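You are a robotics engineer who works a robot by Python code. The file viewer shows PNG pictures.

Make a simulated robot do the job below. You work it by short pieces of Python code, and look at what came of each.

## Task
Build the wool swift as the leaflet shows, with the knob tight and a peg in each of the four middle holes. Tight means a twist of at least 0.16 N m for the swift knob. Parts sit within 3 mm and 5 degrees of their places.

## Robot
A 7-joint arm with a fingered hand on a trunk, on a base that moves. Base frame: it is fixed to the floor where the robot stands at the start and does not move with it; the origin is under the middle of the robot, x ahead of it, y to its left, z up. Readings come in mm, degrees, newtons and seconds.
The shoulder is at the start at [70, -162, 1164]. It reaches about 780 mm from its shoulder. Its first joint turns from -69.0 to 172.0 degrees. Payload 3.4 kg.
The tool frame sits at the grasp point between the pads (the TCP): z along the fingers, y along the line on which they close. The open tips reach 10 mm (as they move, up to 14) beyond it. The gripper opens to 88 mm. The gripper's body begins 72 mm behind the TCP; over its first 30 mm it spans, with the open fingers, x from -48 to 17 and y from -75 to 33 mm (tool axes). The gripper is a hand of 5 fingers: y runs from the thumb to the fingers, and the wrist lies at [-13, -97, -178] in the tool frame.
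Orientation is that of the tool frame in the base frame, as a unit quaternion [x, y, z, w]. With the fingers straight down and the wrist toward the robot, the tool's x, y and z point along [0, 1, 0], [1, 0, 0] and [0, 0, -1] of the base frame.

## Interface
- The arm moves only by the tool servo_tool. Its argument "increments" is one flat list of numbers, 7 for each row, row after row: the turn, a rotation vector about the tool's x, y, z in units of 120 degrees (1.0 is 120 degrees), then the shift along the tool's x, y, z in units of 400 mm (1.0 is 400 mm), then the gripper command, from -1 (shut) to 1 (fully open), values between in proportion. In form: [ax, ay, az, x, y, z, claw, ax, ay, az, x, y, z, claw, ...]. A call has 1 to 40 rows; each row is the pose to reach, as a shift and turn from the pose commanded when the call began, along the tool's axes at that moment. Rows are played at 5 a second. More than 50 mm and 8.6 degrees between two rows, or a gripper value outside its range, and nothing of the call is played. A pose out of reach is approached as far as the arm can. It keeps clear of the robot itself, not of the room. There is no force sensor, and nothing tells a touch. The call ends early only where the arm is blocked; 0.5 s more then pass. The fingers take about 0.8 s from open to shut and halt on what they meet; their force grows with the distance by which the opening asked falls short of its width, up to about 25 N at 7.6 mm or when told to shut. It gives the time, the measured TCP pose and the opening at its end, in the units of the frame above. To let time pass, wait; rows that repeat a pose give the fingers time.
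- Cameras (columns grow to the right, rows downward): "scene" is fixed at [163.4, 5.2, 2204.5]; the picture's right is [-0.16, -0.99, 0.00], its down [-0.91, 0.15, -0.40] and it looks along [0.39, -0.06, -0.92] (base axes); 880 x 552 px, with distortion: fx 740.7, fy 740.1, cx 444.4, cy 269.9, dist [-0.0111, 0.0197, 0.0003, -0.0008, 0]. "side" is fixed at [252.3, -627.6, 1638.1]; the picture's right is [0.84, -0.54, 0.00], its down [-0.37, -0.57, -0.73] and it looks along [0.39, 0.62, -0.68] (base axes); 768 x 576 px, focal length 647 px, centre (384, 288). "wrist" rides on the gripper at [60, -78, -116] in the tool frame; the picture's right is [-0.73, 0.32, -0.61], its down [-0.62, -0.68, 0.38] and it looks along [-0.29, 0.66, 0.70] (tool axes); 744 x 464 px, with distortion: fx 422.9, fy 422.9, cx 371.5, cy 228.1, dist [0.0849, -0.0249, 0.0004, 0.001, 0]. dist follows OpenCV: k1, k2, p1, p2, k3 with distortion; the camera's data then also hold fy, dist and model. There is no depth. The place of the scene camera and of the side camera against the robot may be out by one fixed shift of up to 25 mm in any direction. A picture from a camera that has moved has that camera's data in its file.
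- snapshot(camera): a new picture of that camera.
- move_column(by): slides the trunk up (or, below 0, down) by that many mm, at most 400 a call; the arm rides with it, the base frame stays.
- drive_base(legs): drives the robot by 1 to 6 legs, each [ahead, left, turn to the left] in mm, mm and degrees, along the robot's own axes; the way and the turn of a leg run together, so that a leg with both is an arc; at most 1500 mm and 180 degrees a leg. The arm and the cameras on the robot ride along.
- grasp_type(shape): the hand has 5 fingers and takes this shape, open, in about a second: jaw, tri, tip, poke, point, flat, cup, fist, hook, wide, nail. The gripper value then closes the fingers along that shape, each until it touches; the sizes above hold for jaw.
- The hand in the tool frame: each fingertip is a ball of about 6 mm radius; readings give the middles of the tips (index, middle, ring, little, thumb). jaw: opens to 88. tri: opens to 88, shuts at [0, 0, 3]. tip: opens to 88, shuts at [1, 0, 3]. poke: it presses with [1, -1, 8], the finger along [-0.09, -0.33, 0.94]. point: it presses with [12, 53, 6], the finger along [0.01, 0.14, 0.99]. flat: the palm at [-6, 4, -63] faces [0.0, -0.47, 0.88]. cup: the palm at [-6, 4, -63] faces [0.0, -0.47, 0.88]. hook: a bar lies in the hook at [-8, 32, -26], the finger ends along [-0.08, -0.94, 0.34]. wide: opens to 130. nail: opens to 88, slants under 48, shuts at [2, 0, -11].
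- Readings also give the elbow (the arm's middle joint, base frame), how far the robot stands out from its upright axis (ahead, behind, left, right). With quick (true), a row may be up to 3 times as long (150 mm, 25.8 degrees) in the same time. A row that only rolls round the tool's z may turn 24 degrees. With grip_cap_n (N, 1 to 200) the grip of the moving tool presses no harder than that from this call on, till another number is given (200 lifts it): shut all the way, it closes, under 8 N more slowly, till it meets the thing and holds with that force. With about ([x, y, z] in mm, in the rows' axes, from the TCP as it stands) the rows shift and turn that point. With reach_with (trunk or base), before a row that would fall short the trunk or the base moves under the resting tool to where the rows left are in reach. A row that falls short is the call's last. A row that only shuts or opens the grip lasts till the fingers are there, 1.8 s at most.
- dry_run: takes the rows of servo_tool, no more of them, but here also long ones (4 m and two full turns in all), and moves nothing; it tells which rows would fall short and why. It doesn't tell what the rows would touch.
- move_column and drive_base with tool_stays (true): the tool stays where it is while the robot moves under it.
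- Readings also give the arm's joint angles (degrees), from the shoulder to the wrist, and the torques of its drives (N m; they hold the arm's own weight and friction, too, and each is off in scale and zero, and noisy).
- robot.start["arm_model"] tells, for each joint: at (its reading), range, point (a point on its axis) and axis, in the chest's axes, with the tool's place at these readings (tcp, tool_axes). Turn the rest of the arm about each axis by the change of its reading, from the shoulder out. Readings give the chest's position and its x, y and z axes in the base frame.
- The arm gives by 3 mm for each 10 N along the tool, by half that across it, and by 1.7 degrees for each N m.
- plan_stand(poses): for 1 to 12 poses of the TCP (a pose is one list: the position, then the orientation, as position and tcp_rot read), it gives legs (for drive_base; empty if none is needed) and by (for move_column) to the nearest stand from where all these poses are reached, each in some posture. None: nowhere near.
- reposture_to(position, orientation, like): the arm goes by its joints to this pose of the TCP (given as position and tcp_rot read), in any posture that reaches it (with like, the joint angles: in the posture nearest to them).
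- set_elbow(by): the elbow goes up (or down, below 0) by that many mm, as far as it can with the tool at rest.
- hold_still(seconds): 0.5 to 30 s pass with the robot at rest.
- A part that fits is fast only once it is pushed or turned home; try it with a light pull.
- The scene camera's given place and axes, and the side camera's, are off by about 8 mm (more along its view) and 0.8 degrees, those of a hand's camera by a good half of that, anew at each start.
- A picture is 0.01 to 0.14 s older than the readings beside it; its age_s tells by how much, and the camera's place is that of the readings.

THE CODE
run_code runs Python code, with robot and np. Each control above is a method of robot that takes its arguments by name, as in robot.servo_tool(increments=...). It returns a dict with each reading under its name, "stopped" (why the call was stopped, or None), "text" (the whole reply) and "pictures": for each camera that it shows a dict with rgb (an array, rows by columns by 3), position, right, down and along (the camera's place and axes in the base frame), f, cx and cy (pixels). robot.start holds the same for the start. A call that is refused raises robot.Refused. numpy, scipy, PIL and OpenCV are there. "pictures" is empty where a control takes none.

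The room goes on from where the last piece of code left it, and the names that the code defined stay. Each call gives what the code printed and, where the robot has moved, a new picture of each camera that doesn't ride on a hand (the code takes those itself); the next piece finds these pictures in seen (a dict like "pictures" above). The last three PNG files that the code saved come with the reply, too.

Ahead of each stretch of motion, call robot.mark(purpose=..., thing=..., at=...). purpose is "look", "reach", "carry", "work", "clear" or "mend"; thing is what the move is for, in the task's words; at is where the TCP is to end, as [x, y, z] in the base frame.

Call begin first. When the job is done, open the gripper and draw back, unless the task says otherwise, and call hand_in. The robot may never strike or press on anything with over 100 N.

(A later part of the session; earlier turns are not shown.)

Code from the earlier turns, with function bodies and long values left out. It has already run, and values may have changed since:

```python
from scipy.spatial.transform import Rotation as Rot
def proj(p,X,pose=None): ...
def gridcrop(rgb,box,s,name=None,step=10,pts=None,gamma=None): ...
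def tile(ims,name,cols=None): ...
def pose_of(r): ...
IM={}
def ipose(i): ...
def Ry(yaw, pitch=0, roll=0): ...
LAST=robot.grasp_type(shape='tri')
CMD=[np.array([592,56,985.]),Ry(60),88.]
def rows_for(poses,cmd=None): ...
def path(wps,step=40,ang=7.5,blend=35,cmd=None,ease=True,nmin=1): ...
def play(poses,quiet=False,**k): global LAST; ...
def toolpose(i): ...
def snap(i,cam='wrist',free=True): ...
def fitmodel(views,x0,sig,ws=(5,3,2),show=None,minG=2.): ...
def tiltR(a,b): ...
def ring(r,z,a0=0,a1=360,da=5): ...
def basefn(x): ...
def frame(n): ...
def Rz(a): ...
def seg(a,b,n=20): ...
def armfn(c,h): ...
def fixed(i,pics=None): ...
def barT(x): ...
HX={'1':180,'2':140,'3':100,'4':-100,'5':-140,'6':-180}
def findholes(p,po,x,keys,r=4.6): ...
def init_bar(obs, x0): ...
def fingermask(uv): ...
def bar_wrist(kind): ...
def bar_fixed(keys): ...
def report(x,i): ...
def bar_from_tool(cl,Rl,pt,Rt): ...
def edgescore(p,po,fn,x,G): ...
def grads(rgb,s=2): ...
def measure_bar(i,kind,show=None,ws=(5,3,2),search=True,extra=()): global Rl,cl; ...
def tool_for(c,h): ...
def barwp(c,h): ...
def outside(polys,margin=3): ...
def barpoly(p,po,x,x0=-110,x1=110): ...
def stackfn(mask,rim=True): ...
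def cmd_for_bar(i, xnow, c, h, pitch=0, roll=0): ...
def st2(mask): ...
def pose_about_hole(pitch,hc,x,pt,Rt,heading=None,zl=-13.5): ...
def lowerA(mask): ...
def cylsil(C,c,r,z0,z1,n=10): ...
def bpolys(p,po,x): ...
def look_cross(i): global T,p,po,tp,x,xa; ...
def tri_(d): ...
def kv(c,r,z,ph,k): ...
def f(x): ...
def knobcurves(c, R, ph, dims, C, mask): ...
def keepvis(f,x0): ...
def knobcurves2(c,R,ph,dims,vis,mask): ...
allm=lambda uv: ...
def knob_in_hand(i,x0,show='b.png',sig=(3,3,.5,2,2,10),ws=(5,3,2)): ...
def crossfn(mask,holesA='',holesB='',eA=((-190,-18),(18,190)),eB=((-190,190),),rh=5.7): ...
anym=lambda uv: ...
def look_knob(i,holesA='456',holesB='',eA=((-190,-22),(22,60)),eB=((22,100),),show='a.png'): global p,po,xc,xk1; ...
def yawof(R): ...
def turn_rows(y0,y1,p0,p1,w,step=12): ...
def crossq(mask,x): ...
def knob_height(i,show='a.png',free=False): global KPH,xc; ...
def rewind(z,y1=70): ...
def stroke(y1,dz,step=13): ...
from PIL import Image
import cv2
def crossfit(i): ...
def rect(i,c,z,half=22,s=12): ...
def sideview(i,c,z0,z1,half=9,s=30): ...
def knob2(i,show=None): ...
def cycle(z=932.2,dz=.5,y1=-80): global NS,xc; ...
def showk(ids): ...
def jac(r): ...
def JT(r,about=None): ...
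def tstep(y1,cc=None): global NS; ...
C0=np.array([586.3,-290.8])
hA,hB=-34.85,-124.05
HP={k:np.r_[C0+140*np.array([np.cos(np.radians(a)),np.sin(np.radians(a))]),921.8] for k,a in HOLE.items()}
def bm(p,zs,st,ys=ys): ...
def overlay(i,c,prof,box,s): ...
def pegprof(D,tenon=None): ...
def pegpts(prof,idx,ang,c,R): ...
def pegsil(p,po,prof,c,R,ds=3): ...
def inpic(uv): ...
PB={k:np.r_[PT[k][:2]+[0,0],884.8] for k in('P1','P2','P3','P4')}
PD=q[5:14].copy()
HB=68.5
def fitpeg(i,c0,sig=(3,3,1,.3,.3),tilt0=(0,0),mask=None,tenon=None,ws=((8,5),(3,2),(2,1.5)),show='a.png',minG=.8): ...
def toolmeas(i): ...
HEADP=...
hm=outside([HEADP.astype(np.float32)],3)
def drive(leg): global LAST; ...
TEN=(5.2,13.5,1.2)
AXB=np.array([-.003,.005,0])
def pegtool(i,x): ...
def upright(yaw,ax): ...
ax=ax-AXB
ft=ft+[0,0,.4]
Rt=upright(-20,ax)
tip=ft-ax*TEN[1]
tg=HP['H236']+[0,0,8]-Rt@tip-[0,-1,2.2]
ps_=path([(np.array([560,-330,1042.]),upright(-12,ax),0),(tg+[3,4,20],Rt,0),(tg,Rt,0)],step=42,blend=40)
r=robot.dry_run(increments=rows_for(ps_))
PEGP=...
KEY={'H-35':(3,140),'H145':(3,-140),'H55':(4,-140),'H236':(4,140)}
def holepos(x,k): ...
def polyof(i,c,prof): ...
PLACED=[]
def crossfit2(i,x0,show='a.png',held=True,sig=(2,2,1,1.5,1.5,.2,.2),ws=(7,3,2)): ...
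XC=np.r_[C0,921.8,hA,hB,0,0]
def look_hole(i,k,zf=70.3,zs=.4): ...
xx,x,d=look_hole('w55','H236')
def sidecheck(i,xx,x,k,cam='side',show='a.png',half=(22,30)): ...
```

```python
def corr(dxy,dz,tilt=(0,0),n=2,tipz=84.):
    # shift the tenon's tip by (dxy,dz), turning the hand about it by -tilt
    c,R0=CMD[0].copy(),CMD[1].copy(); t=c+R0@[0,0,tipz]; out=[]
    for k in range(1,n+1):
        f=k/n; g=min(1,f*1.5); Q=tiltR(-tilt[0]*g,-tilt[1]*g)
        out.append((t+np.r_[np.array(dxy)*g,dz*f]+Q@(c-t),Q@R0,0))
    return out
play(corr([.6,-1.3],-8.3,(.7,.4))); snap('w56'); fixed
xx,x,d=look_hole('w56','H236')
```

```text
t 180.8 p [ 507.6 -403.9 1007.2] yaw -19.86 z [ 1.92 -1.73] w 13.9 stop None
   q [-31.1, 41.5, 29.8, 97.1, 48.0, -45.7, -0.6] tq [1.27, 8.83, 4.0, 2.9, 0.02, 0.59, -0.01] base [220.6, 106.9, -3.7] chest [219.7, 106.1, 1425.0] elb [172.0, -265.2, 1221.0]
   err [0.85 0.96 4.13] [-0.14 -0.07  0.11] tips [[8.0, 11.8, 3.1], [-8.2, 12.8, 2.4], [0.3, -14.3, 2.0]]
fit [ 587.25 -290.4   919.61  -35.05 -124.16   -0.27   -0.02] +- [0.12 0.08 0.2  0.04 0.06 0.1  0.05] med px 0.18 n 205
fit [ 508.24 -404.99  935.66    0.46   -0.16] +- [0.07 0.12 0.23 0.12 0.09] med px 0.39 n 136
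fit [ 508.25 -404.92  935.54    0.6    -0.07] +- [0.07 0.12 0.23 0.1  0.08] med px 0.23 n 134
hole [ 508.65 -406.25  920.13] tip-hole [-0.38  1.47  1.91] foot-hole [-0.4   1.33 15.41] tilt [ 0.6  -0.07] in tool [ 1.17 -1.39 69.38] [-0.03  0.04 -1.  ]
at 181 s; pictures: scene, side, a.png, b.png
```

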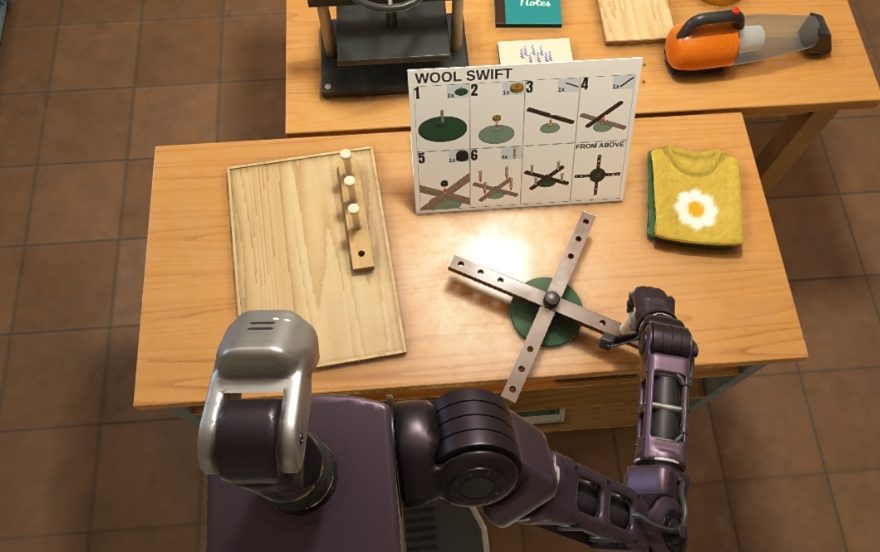

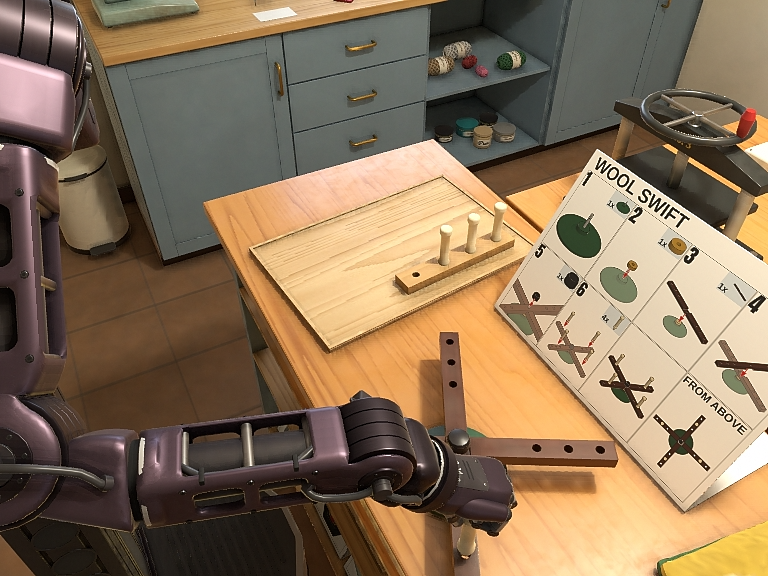

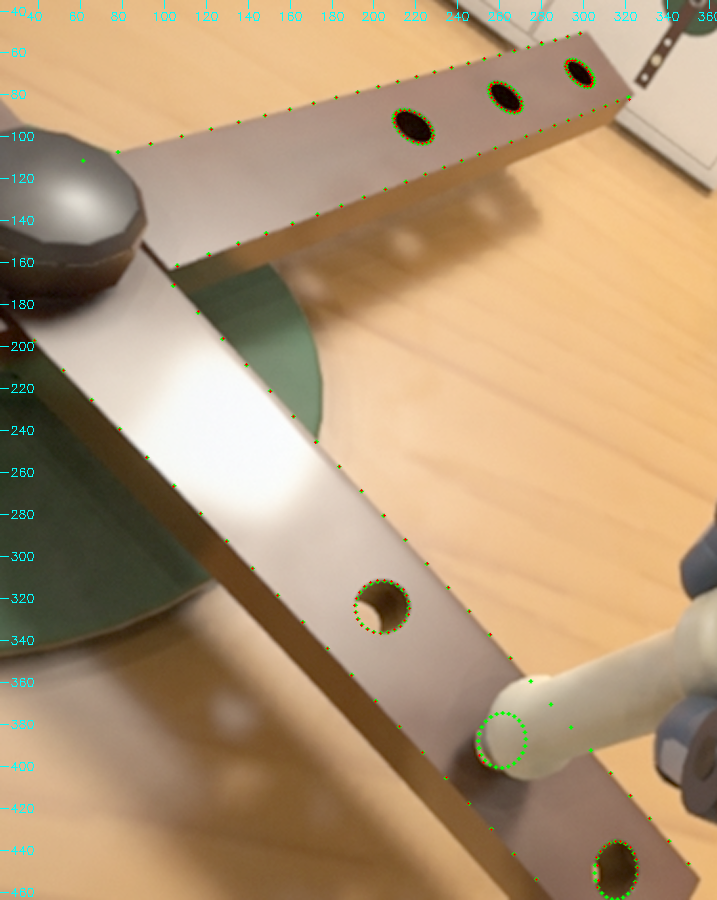

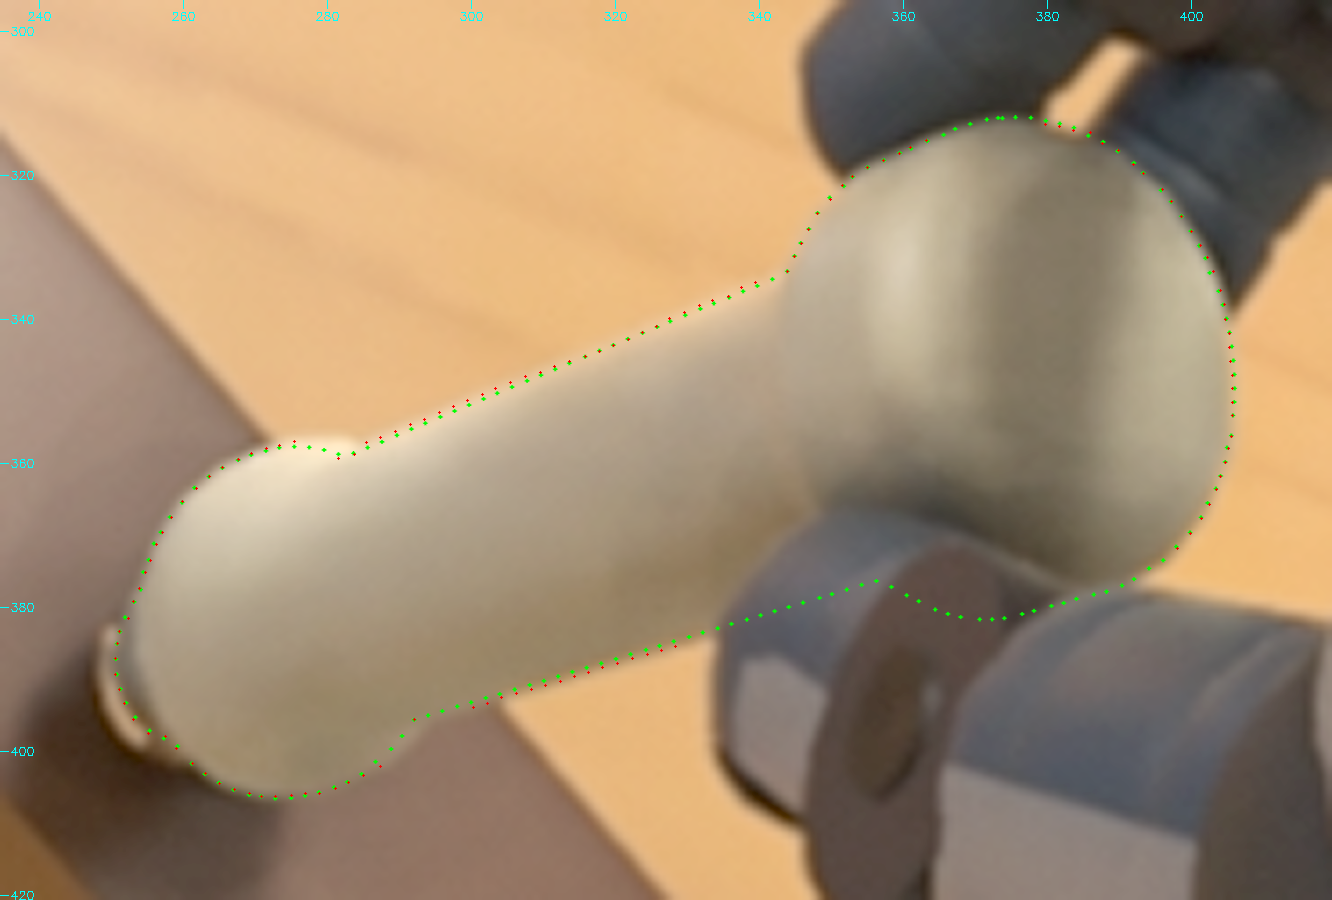

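```python
c=CMD[0].copy(); e=np.array([.25,-1.1,0])
play([(c+e+[0,0,-1],CMD[1],0),(c+e+[0,0,-3.5],CMD[1],0),(c+e+[0,0,-7],CMD[1],0)]); snap('w57')
xx,x,d=look_hole('w57','H236')
```

```text
t 181.6 p [ 508.5 -406.6 1000.3] yaw -19.86 z [ 1.92 -1.73] w 13.9 stop None
   q [-30.5, 41.4, 28.9, 95.5, 48.3, -44.6, -1.5] tq [1.1, 8.7, 3.94, 3.11, 0.02, 0.61, -0.03] base [220.6, 106.9, -3.7] chest [219.9, 106.0, 1425.0] elb [174.2, -266.7, 1218.5]
   err [ 1.5  -0.64  4.23] [-0.14 -0.07  0.11] tips [[8.0, 11.8, 3.1], [-8.2, 12.8, 2.4], [0.3, -14.3, 2.0]]
fit [ 587.39 -290.24  919.47  -34.98 -124.09   -0.28   -0.01] +- [0.11 0.07 0.19 0.04 0.06 0.1  0.05] med px 0.18 n 201
fit [ 509.06 -406.54  928.85    0.37   -0.44] +- [0.07 0.12 0.23 0.12 0.09] med px 0.42 n 139
fit [ 509.04 -406.55  928.89    0.31   -0.44] +- [0.06 0.11 0.23 0.11 0.08] med px 0.23 n 125
hole [ 508.92 -406.18  920.04] tip-hole [ 0.22 -0.29 -4.64] foot-hole [ 0.12 -0.37  8.86] tilt [ 0.31 -0.44] in tool [ 1.39 -1.28 69.2 ] [-0.02  0.04 -1.  ]
at 182 s; pictures: scene, side, a.png, b.png
```

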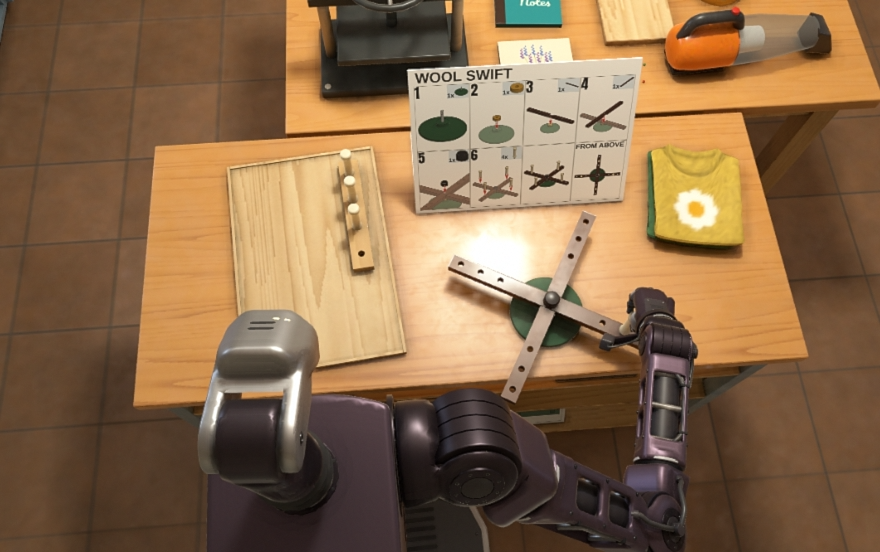

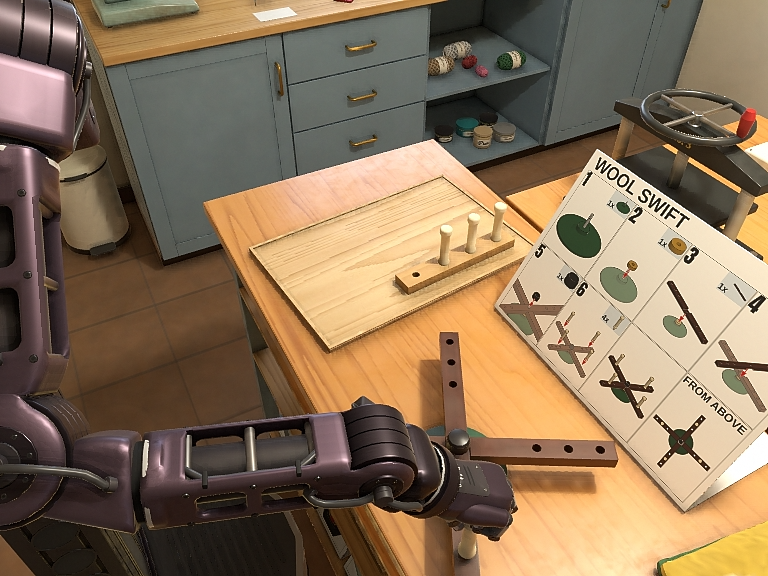

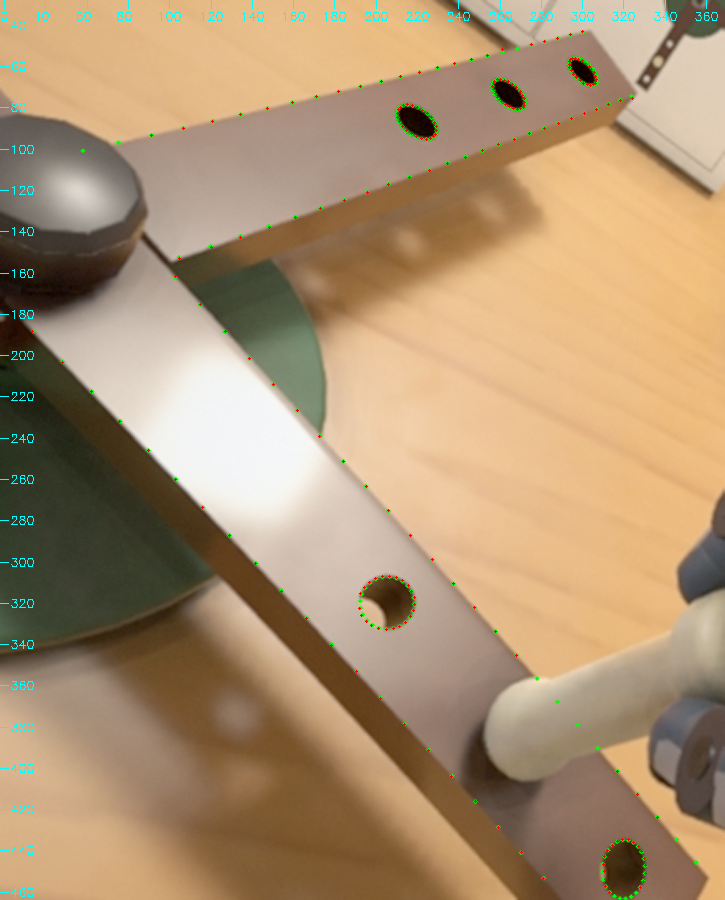

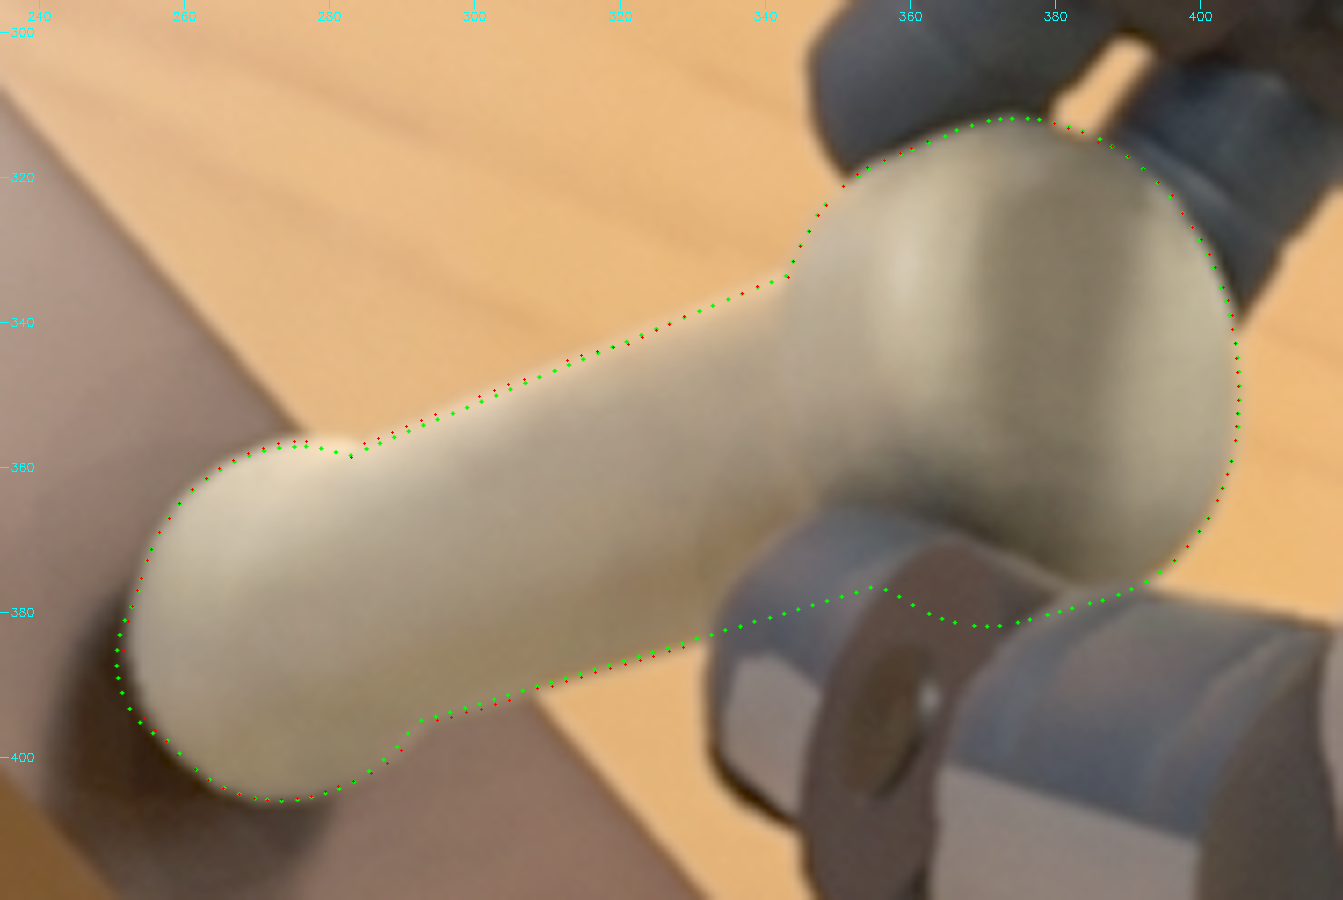

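```python
def wrench(r1,r0):
    J=JT(r1); sg=np.array([.3,.3,.25,.25,.08,.08,.04]); pri=np.array([30,30,30,.15,.15,.1])
    M=np.vstack([J/sg[:,None],np.diag(1/pri)]); return np.linalg.lstsq(M,np.r_[(np.array(r1['joint torques'])-r0['joint torques'])/sg,np.zeros(6)],rcond=None)[0]
def look_in(i,k,zf=70.,zs=1.):
    p,R=toolpose(i); dz=p[2]-IM[i]['r']['position'][2]
    xx=crossfit2(i,XC+[0,0,dz,0,0,0,0],sig=(2,2,1,1.5,1.5,.6,.6)); h=holepos(xx,k)
    x=fitpeg(i,np.r_[h[:2],(p+R@np.r_[ft[:2],zf])[2]],sig=(.2,.2,zs,1.5,1.5),mask=hm,tenon=None,ws=((4,3),(2,1.5)),show='b.png')
    print('hole',h,'foot-hole',x[:3]-h,'tilt',x[3:],'in tool',*pegtool(i,x)); return xx,x
R0=LAST; c=CMD[0].copy()
play([(c+[0,0,-z],CMD[1],0) for z in(3,6.5,9,10)]); snap('w58',free=False); print('wrench',wrench(LAST,R0))
xx,x=look_in('w58','H236')
```

```text
t 182.7 p [ 508.1 -404.3  988.9] yaw -19.86 z [ 1.92 -1.73] w 13.9 stop None
   q [-29.4, 40.9, 27.5, 93.6, 48.1, -43.2, -2.4] tq [1.2, 8.72, 3.82, 2.95, -0.03, 0.6, 0.07] base [220.6, 106.9, -3.7] chest [219.8, 106.0, 1425.0] elb [179.7, -264.0, 1215.7]
   err [1.1  1.66 2.83] [-0.14 -0.07  0.11] tips [[8.0, 11.8, 3.1], [-8.2, 12.8, 2.4], [0.3, -14.3, 2.0]]
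wrench [ 0.7  -0.58 -0.86  0.06  0.04 -0.08]
fit [ 586.9  -289.44  921.03  -34.84 -124.01    0.31   -0.51] +- [0.12 0.07 0.2  0.03 0.06 0.1  0.05] med px 0.21 n 202
fit [ 508.91 -405.47  920.89   -0.66   -0.64] +- [0.07 0.12 0.28 0.14 0.11] med px 0.45 n 138
fit [ 508.89 -405.39  920.98   -0.69   -0.66] +- [0.06 0.11 0.25 0.13 0.09] med px 0.23 n 136
hole [ 508.61 -405.49  919.7 ] foot-hole [0.29 0.1  1.28] tilt [-0.69 -0.66] in tool [ 1.13 -1.43 68.15] [-0.01  0.03 -1.  ]
at 183 s; pictures: scene, side, a.png, b.png
```

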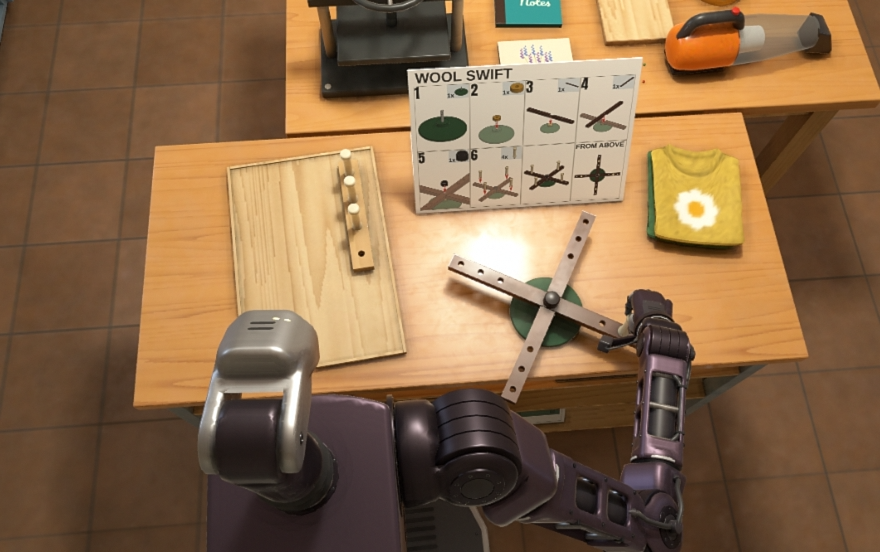

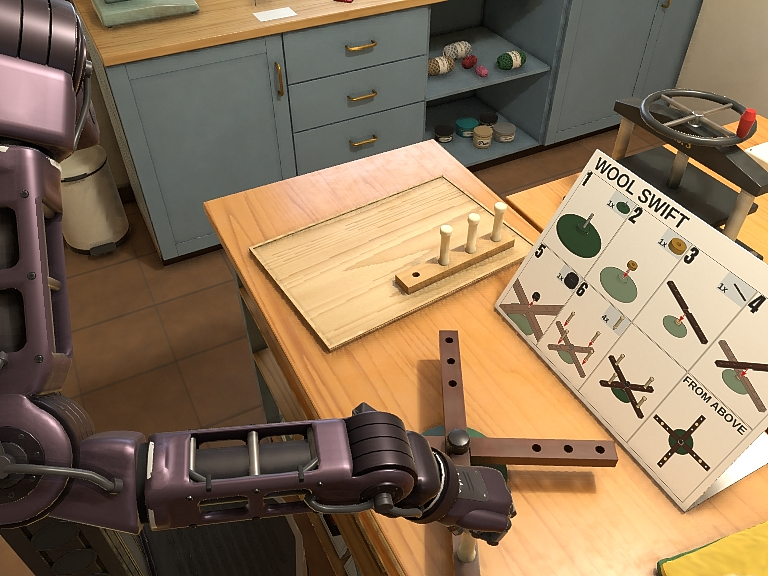

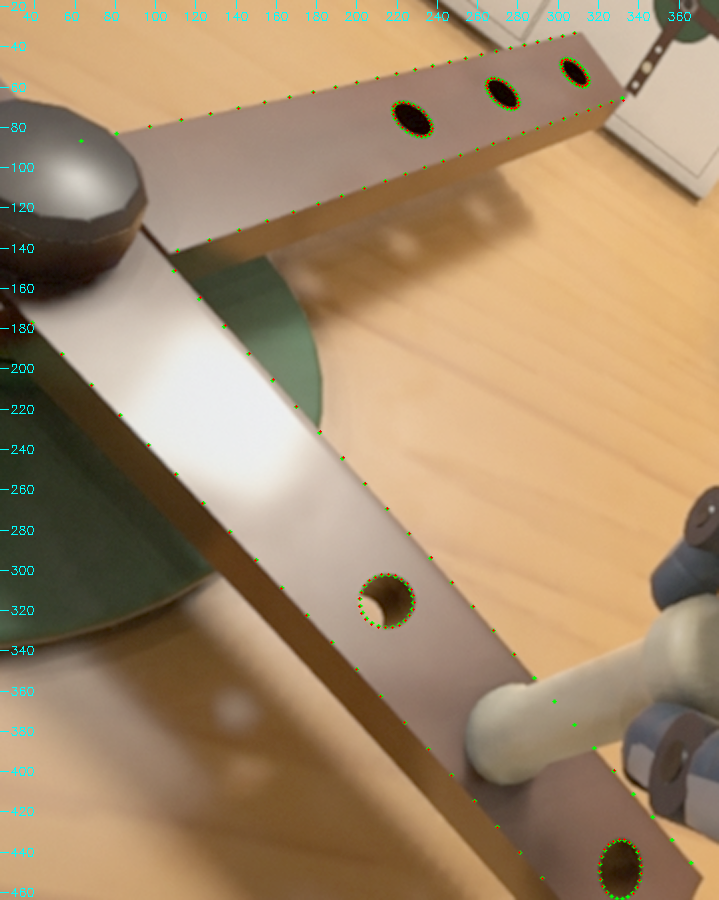

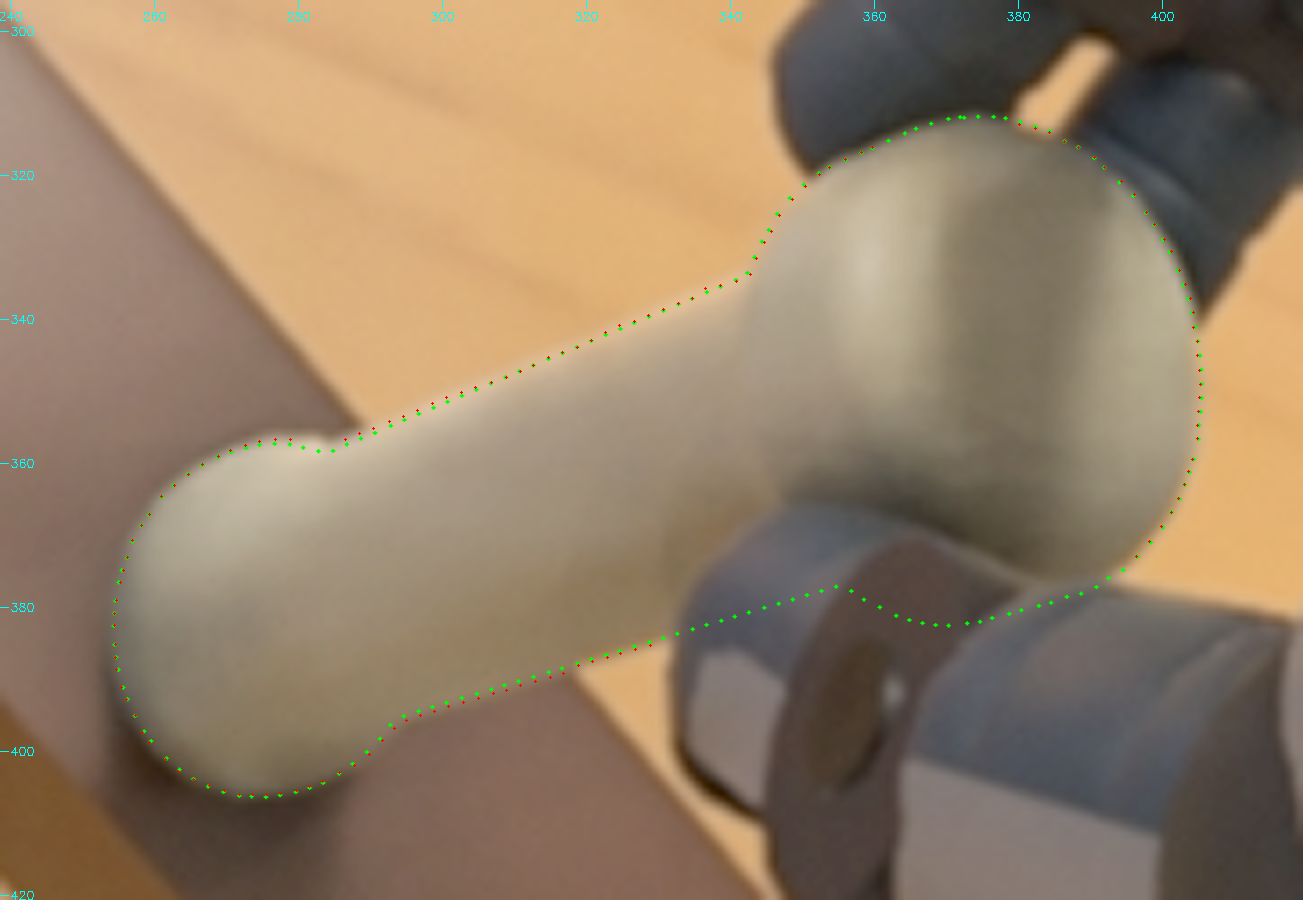

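```python
c=CMD[0].copy()
play([(c+[0,-.3,-z],CMD[1],0) for z in(1.5,3)]); snap('w59',free=False); print('wrench',wrench(LAST,R0))
xx,x=look_in('w59','H236',zf=69)
```

```text
t 183.6 p [ 508.  -407.5  986.7] yaw -19.86 z [ 1.92 -1.73] w 13.9 stop None
   q [-29.2, 40.9, 27.2, 92.8, 48.4, -42.6, -2.9] tq [0.56, 8.52, 3.84, 3.38, -0.03, 0.42, 0.04] base [220.6, 106.9, -3.7] chest [219.7, 106.1, 1425.0] elb [178.2, -264.6, 1214.2]
   err [ 1.   -1.24  3.63] [-0.14 -0.07  0.11] tips [[8.0, 11.8, 3.1], [-8.2, 12.8, 2.4], [0.3, -14.3, 2.0]]
wrench [-1.7   1.    1.29 -0.04  0.   -0.08]
fit [ 587.26 -291.22  921.5   -34.61 -124.      1.25   -1.06] +- [0.14 0.07 0.21 0.04 0.07 0.11 0.05] med px 0.24 n 200
fit [ 509.45 -407.02  919.07    0.1    -1.16] +- [0.07 0.12 0.28 0.14 0.1 ] med px 0.38 n 142
fit [ 509.45 -406.97  919.06    0.14   -1.13] +- [0.06 0.11 0.26 0.13 0.09] med px 0.23 n 137
hole [ 509.   -407.24  917.52] foot-hole [0.45 0.27 1.54] tilt [ 0.14 -1.13] in tool [ 2.49 -1.55 67.71] [-0.03  0.02 -1.  ]
at 184 s; pictures: scene, side, a.png, b.png
```

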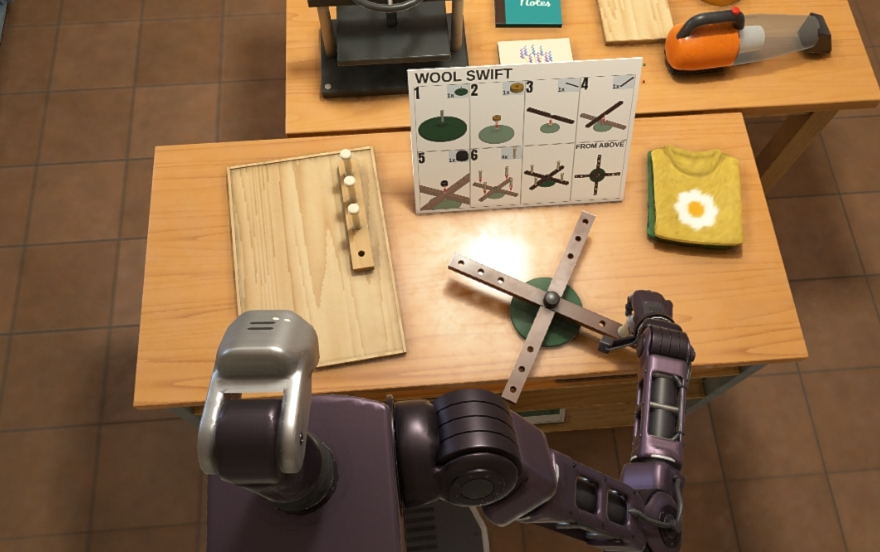

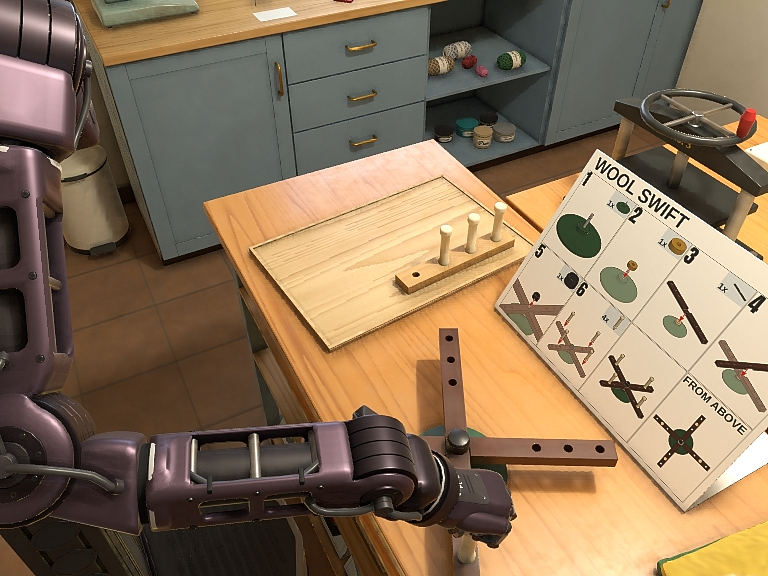

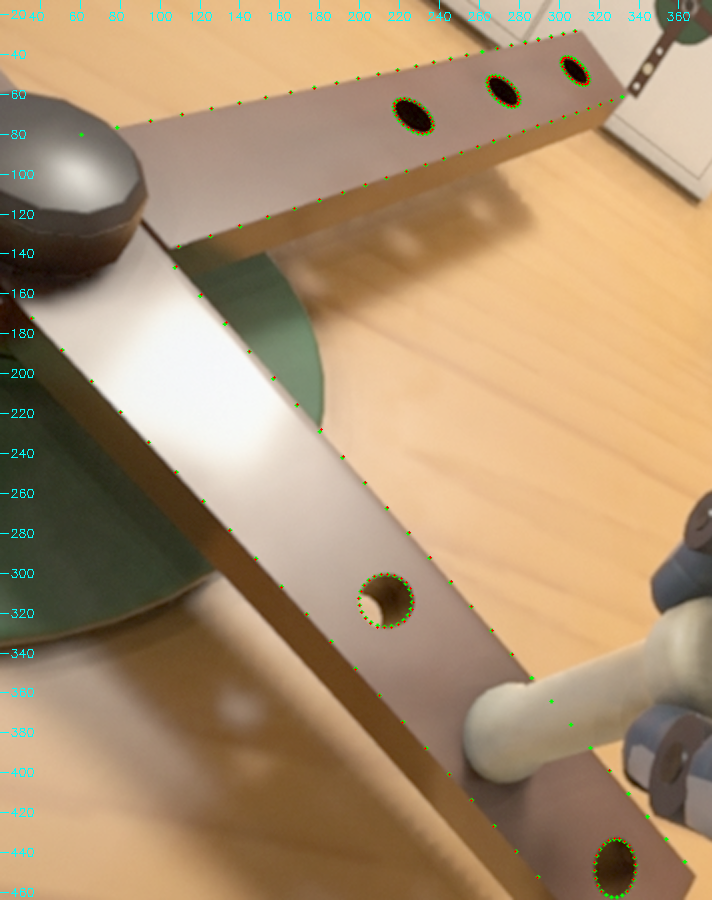

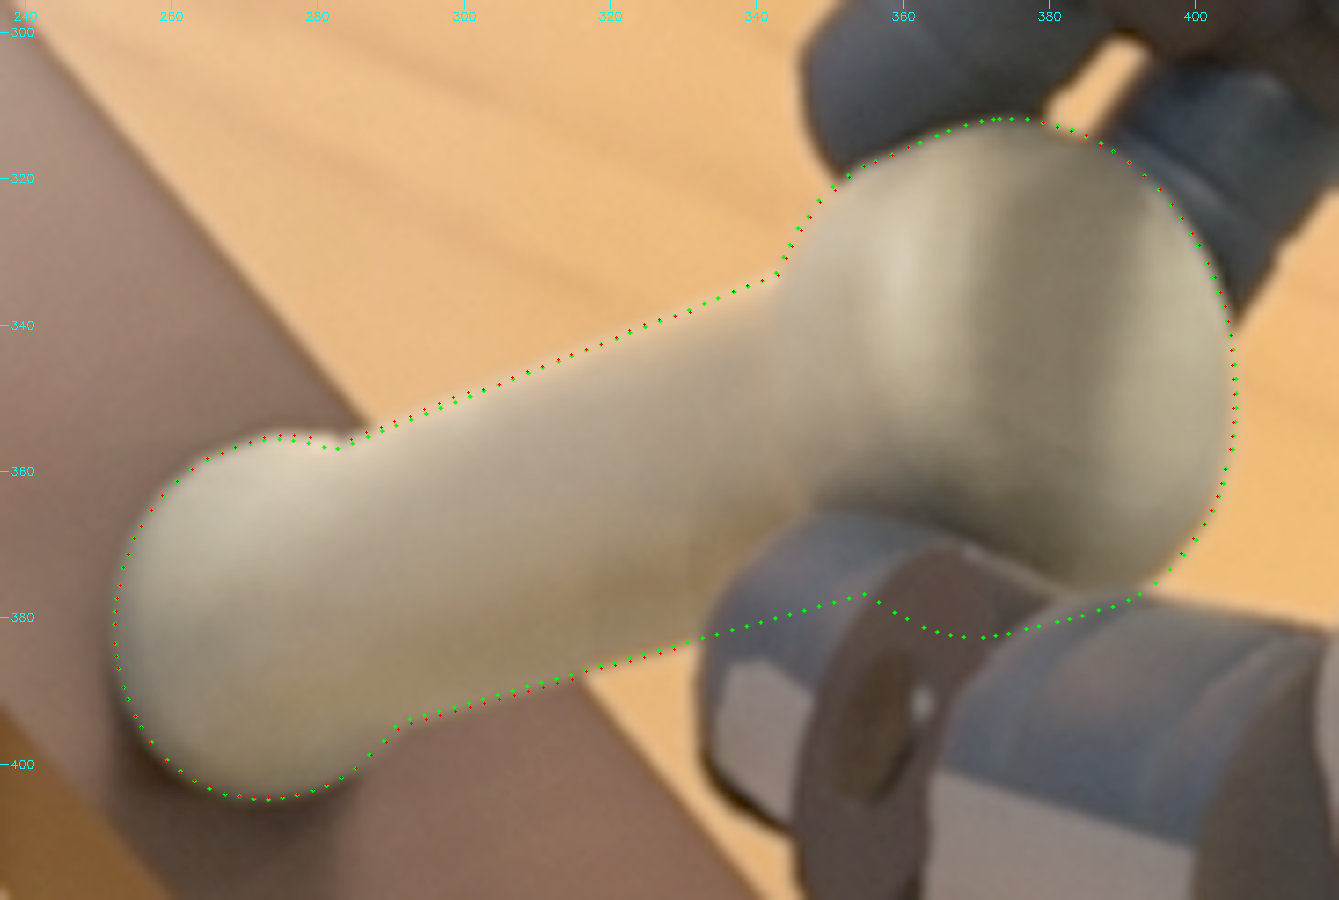

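```python
c=CMD[0].copy()
play([(c+[-.3,-.2,-z],CMD[1],0) for z in(1.3,2.5)]); snap('w60',free=False); print('wrench',wrench(LAST,R0))
XC[5:]=[1.25,-1.06]
xx,x=look_in('w60','H236',zf=69); XC[5:]=0
tile([gridcrop(IM[i]['p']['rgb'],(230,340,320,430),5,gamma=.7,step=20) for i in('w52','w58','w60')],'b.png')
```

```text
t 184.2 p [ 507.9 -406.8  984.9] yaw -19.86 z [ 1.92 -1.73] w 13.9 stop None
   q [-29.1, 40.8, 27.1, 92.7, 48.4, -42.4, -3.0] tq [0.71, 8.2, 3.16, 2.51, 0.13, 0.38, -0.03] base [220.6, 106.9, -3.7] chest [219.7, 106.2, 1425.0] elb [175.8, -264.8, 1217.0]
   err [ 1.2  -0.34  4.33] [-0.14 -0.07  0.11] tips [[8.0, 11.8, 3.1], [-8.2, 12.8, 2.4], [0.3, -14.3, 2.0]]
wrench [ 0.5   0.11 -2.42  0.06  0.02  0.02]
fit [ 587.08 -290.92  920.61  -34.58 -124.      1.63   -1.15] +- [0.13 0.07 0.22 0.04 0.07 0.11 0.04] med px 0.22 n 200
fit [ 509.3  -406.68  917.36   -0.1    -1.24] +- [0.07 0.12 0.28 0.14 0.1 ] med px 0.37 n 141
fit [ 509.3  -406.67  917.23   -0.02   -1.16] +- [0.06 0.11 0.25 0.12 0.09] med px 0.20 n 137
hole [ 508.84 -406.92  915.75] foot-hole [0.46 0.24 1.49] tilt [-0.02 -1.16] in tool [ 2.22 -1.35 67.7 ] [-0.02  0.02 -1.  ]
at 184 s; pictures: scene, side, a.png, b.png
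```

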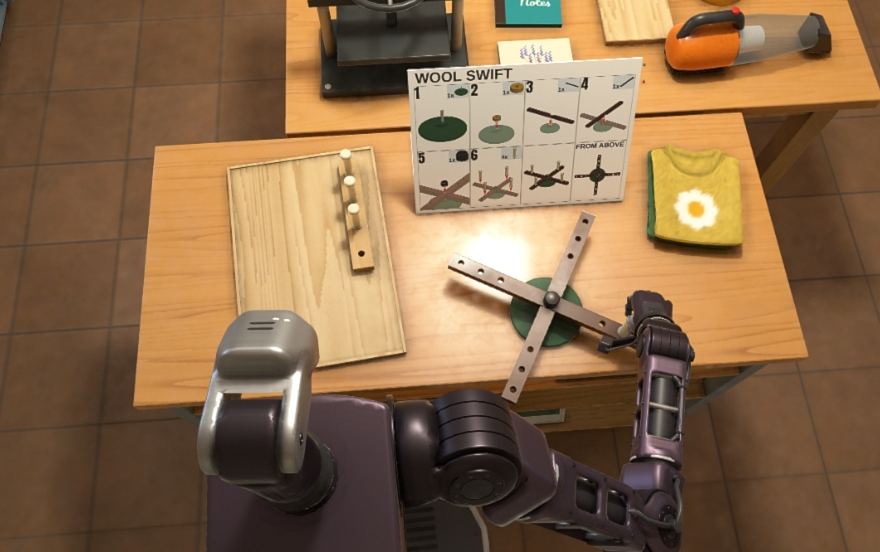

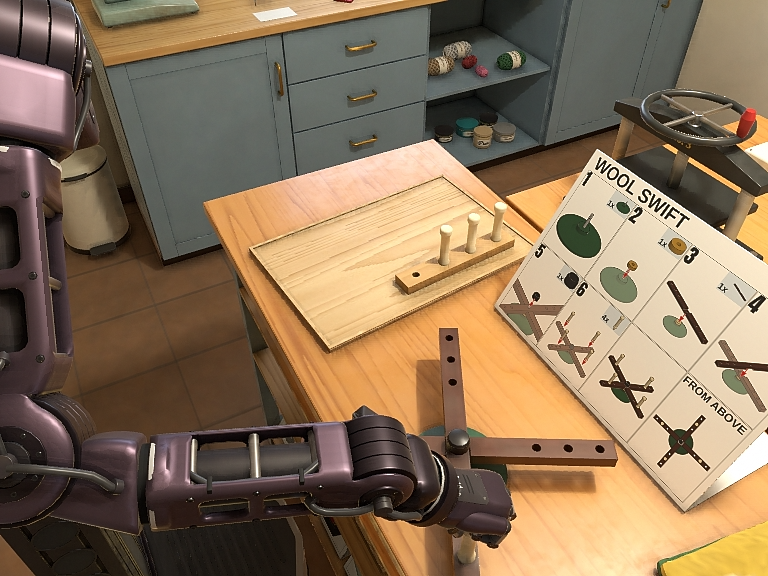

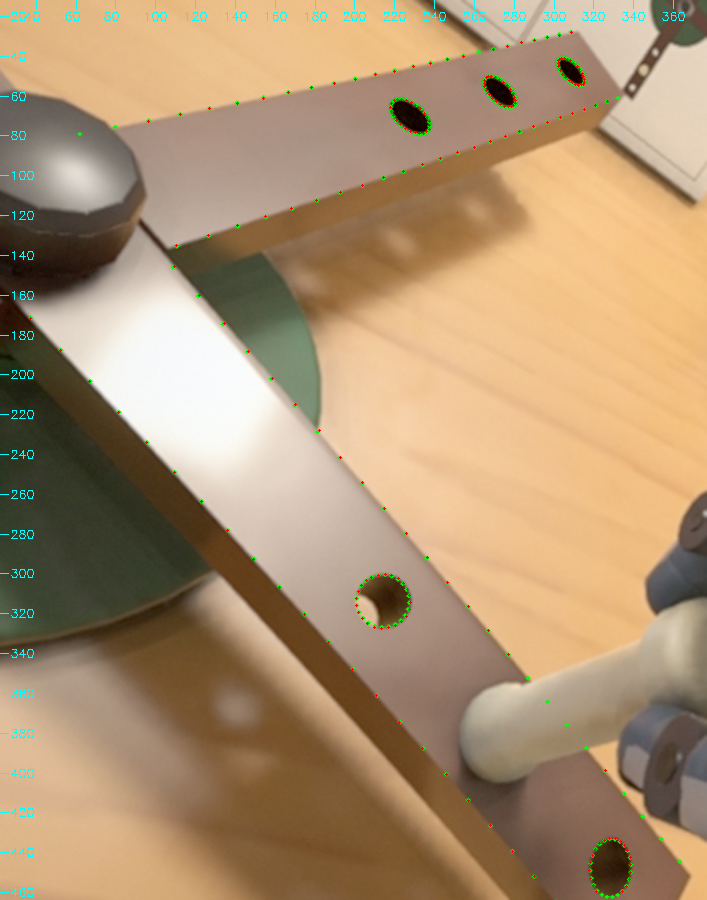

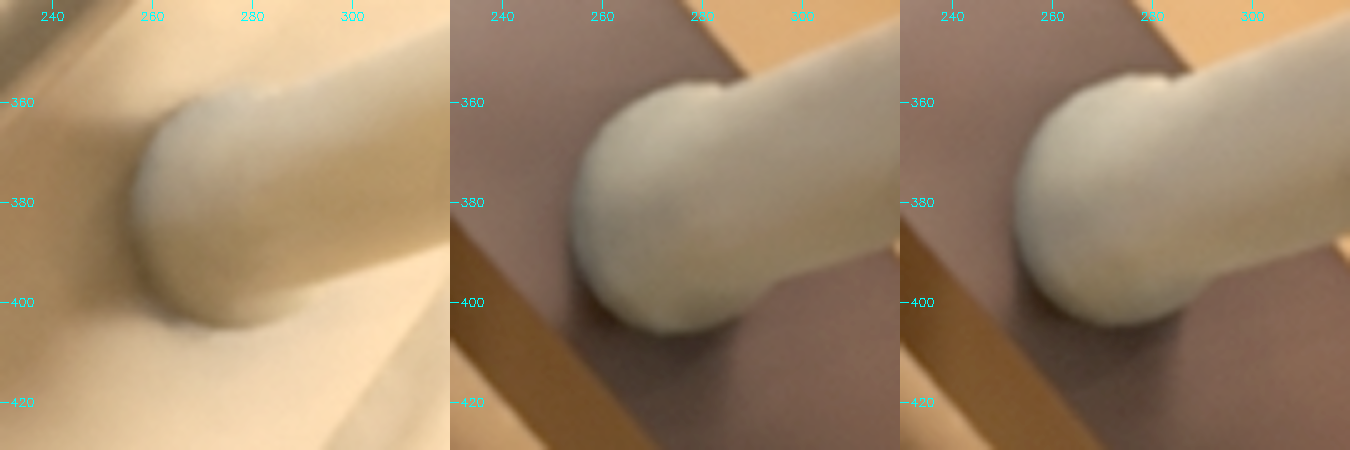

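```python
PLACED.append('H236')
def release(dz,to):
    c,R0=CMD[0].copy(),CMD[1].copy()
    ps1=[(c+[0,0,dz],R0,0),(c+[0,0,dz],R0,36),(c+[0,0,dz+10],R0,40),(c+[0,0,dz+26]+np.r_[to,0]*.3,R0,40),(c+[0,0,dz+40]+np.r_[to,0],R0,40)]
    return ps1
ps1=release(4.5,[8,12])
pre=np.r_[816.6,41.5,988.]
ps2=path([(ps1[-1][0]+[60,90,12],Ry(-12),40),(pre+[-10,-16,18],Ry(13),40),(pre,Ry(15),40)],step=46,blend=60,cmd=ps1[-1])
r=robot.dry_run(increments=rows_for(ps1+ps2)); print(r['text'][:30],len(ps1),len(ps2))
if 'every row' in r['text']:
    robot.mark(purpose='clear',thing='peg',at=ps1[-1][0].tolist()); play(ps1); snap('w61')
    if LAST['stopped'] is None:
        robot.mark(purpose='reach',thing='peg',at=[816.6,40.5,955.]); play(ps2); snap('w62')
        Image.fromarray(IM['w61']['p']['rgb']).resize((1116,696),Image.LANCZOS).save('b.png')
        x=fitpeg('w62',PB['P3']+[0,0,-1],sig=(3,3,1.5,.3,.3))
        p,R=toolpose('w62'); head=x[:3]+tiltR(x[3],x[4])@[0,0,HB]; d=head-p; print(p,head,d)
```

```text
every row is in reach
fingerti 5 14
t 186.4 p [ 515.5 -393.8 1030.4] yaw -19.87 z [ 1.85 -1.64] w 39.8 stop None
   q [-31.5, 41.9, 31.3, 102.4, 45.9, -50.1, 3.7] tq [0.44, 9.41, 4.26, 3.25, 0.04, 0.47, 0.02] base [220.6, 106.9, -3.7] chest [219.9, 106.3, 1425.0] elb [170.7, -267.6, 1224.5]
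   err [0.8  0.66 5.33] [-0.04 -0.    0.11] tips [[8.5, 26.2, 3.1], [-7.0, 26.5, 3.7], [0.1, -27.5, 3.0]]
t 190.3 p [817.1  39.6 990.4] yaw 15.11 z [-0.3 -0.2] w 40.1 stop None
   q [36.8, 5.8, -34.5, 61.3, 18.0, -54.3, 9.6] tq [10.85, -0.4, 1.93, 4.58, -0.06, 0.4, 0.07] base [220.6, 106.9, -3.7] chest [220.8, 108.1, 1424.4] elb [483.2, -85.8, 1190.3]
   err [ 0.5 -1.9  2.4] [-0.2   0.3   0.11] tips [[8.5, 26.2, 3.1], [-7.0, 26.5, 3.7], [0.1, -27.5, 3.0]]
fit [816.21  40.31 883.74   0.25   0.1 ] +- [0.12 0.08 0.29 0.07 0.09] med px 0.27 n 141
fit [816.16  40.33 883.66   0.27   0.17] +- [0.11 0.08 0.28 0.07 0.09] med px 0.21 n 144
fit [816.06  40.38 883.78   0.29   0.21] +- [0.1  0.07 0.26 0.06 0.08] med px 0.18 n 142
[816.61  40.76 989.1 ] [816.31  40.04 952.27] [ -0.3   -0.72 -36.83]
at 190 s; pictures: scene, side, b.png, a.png
```

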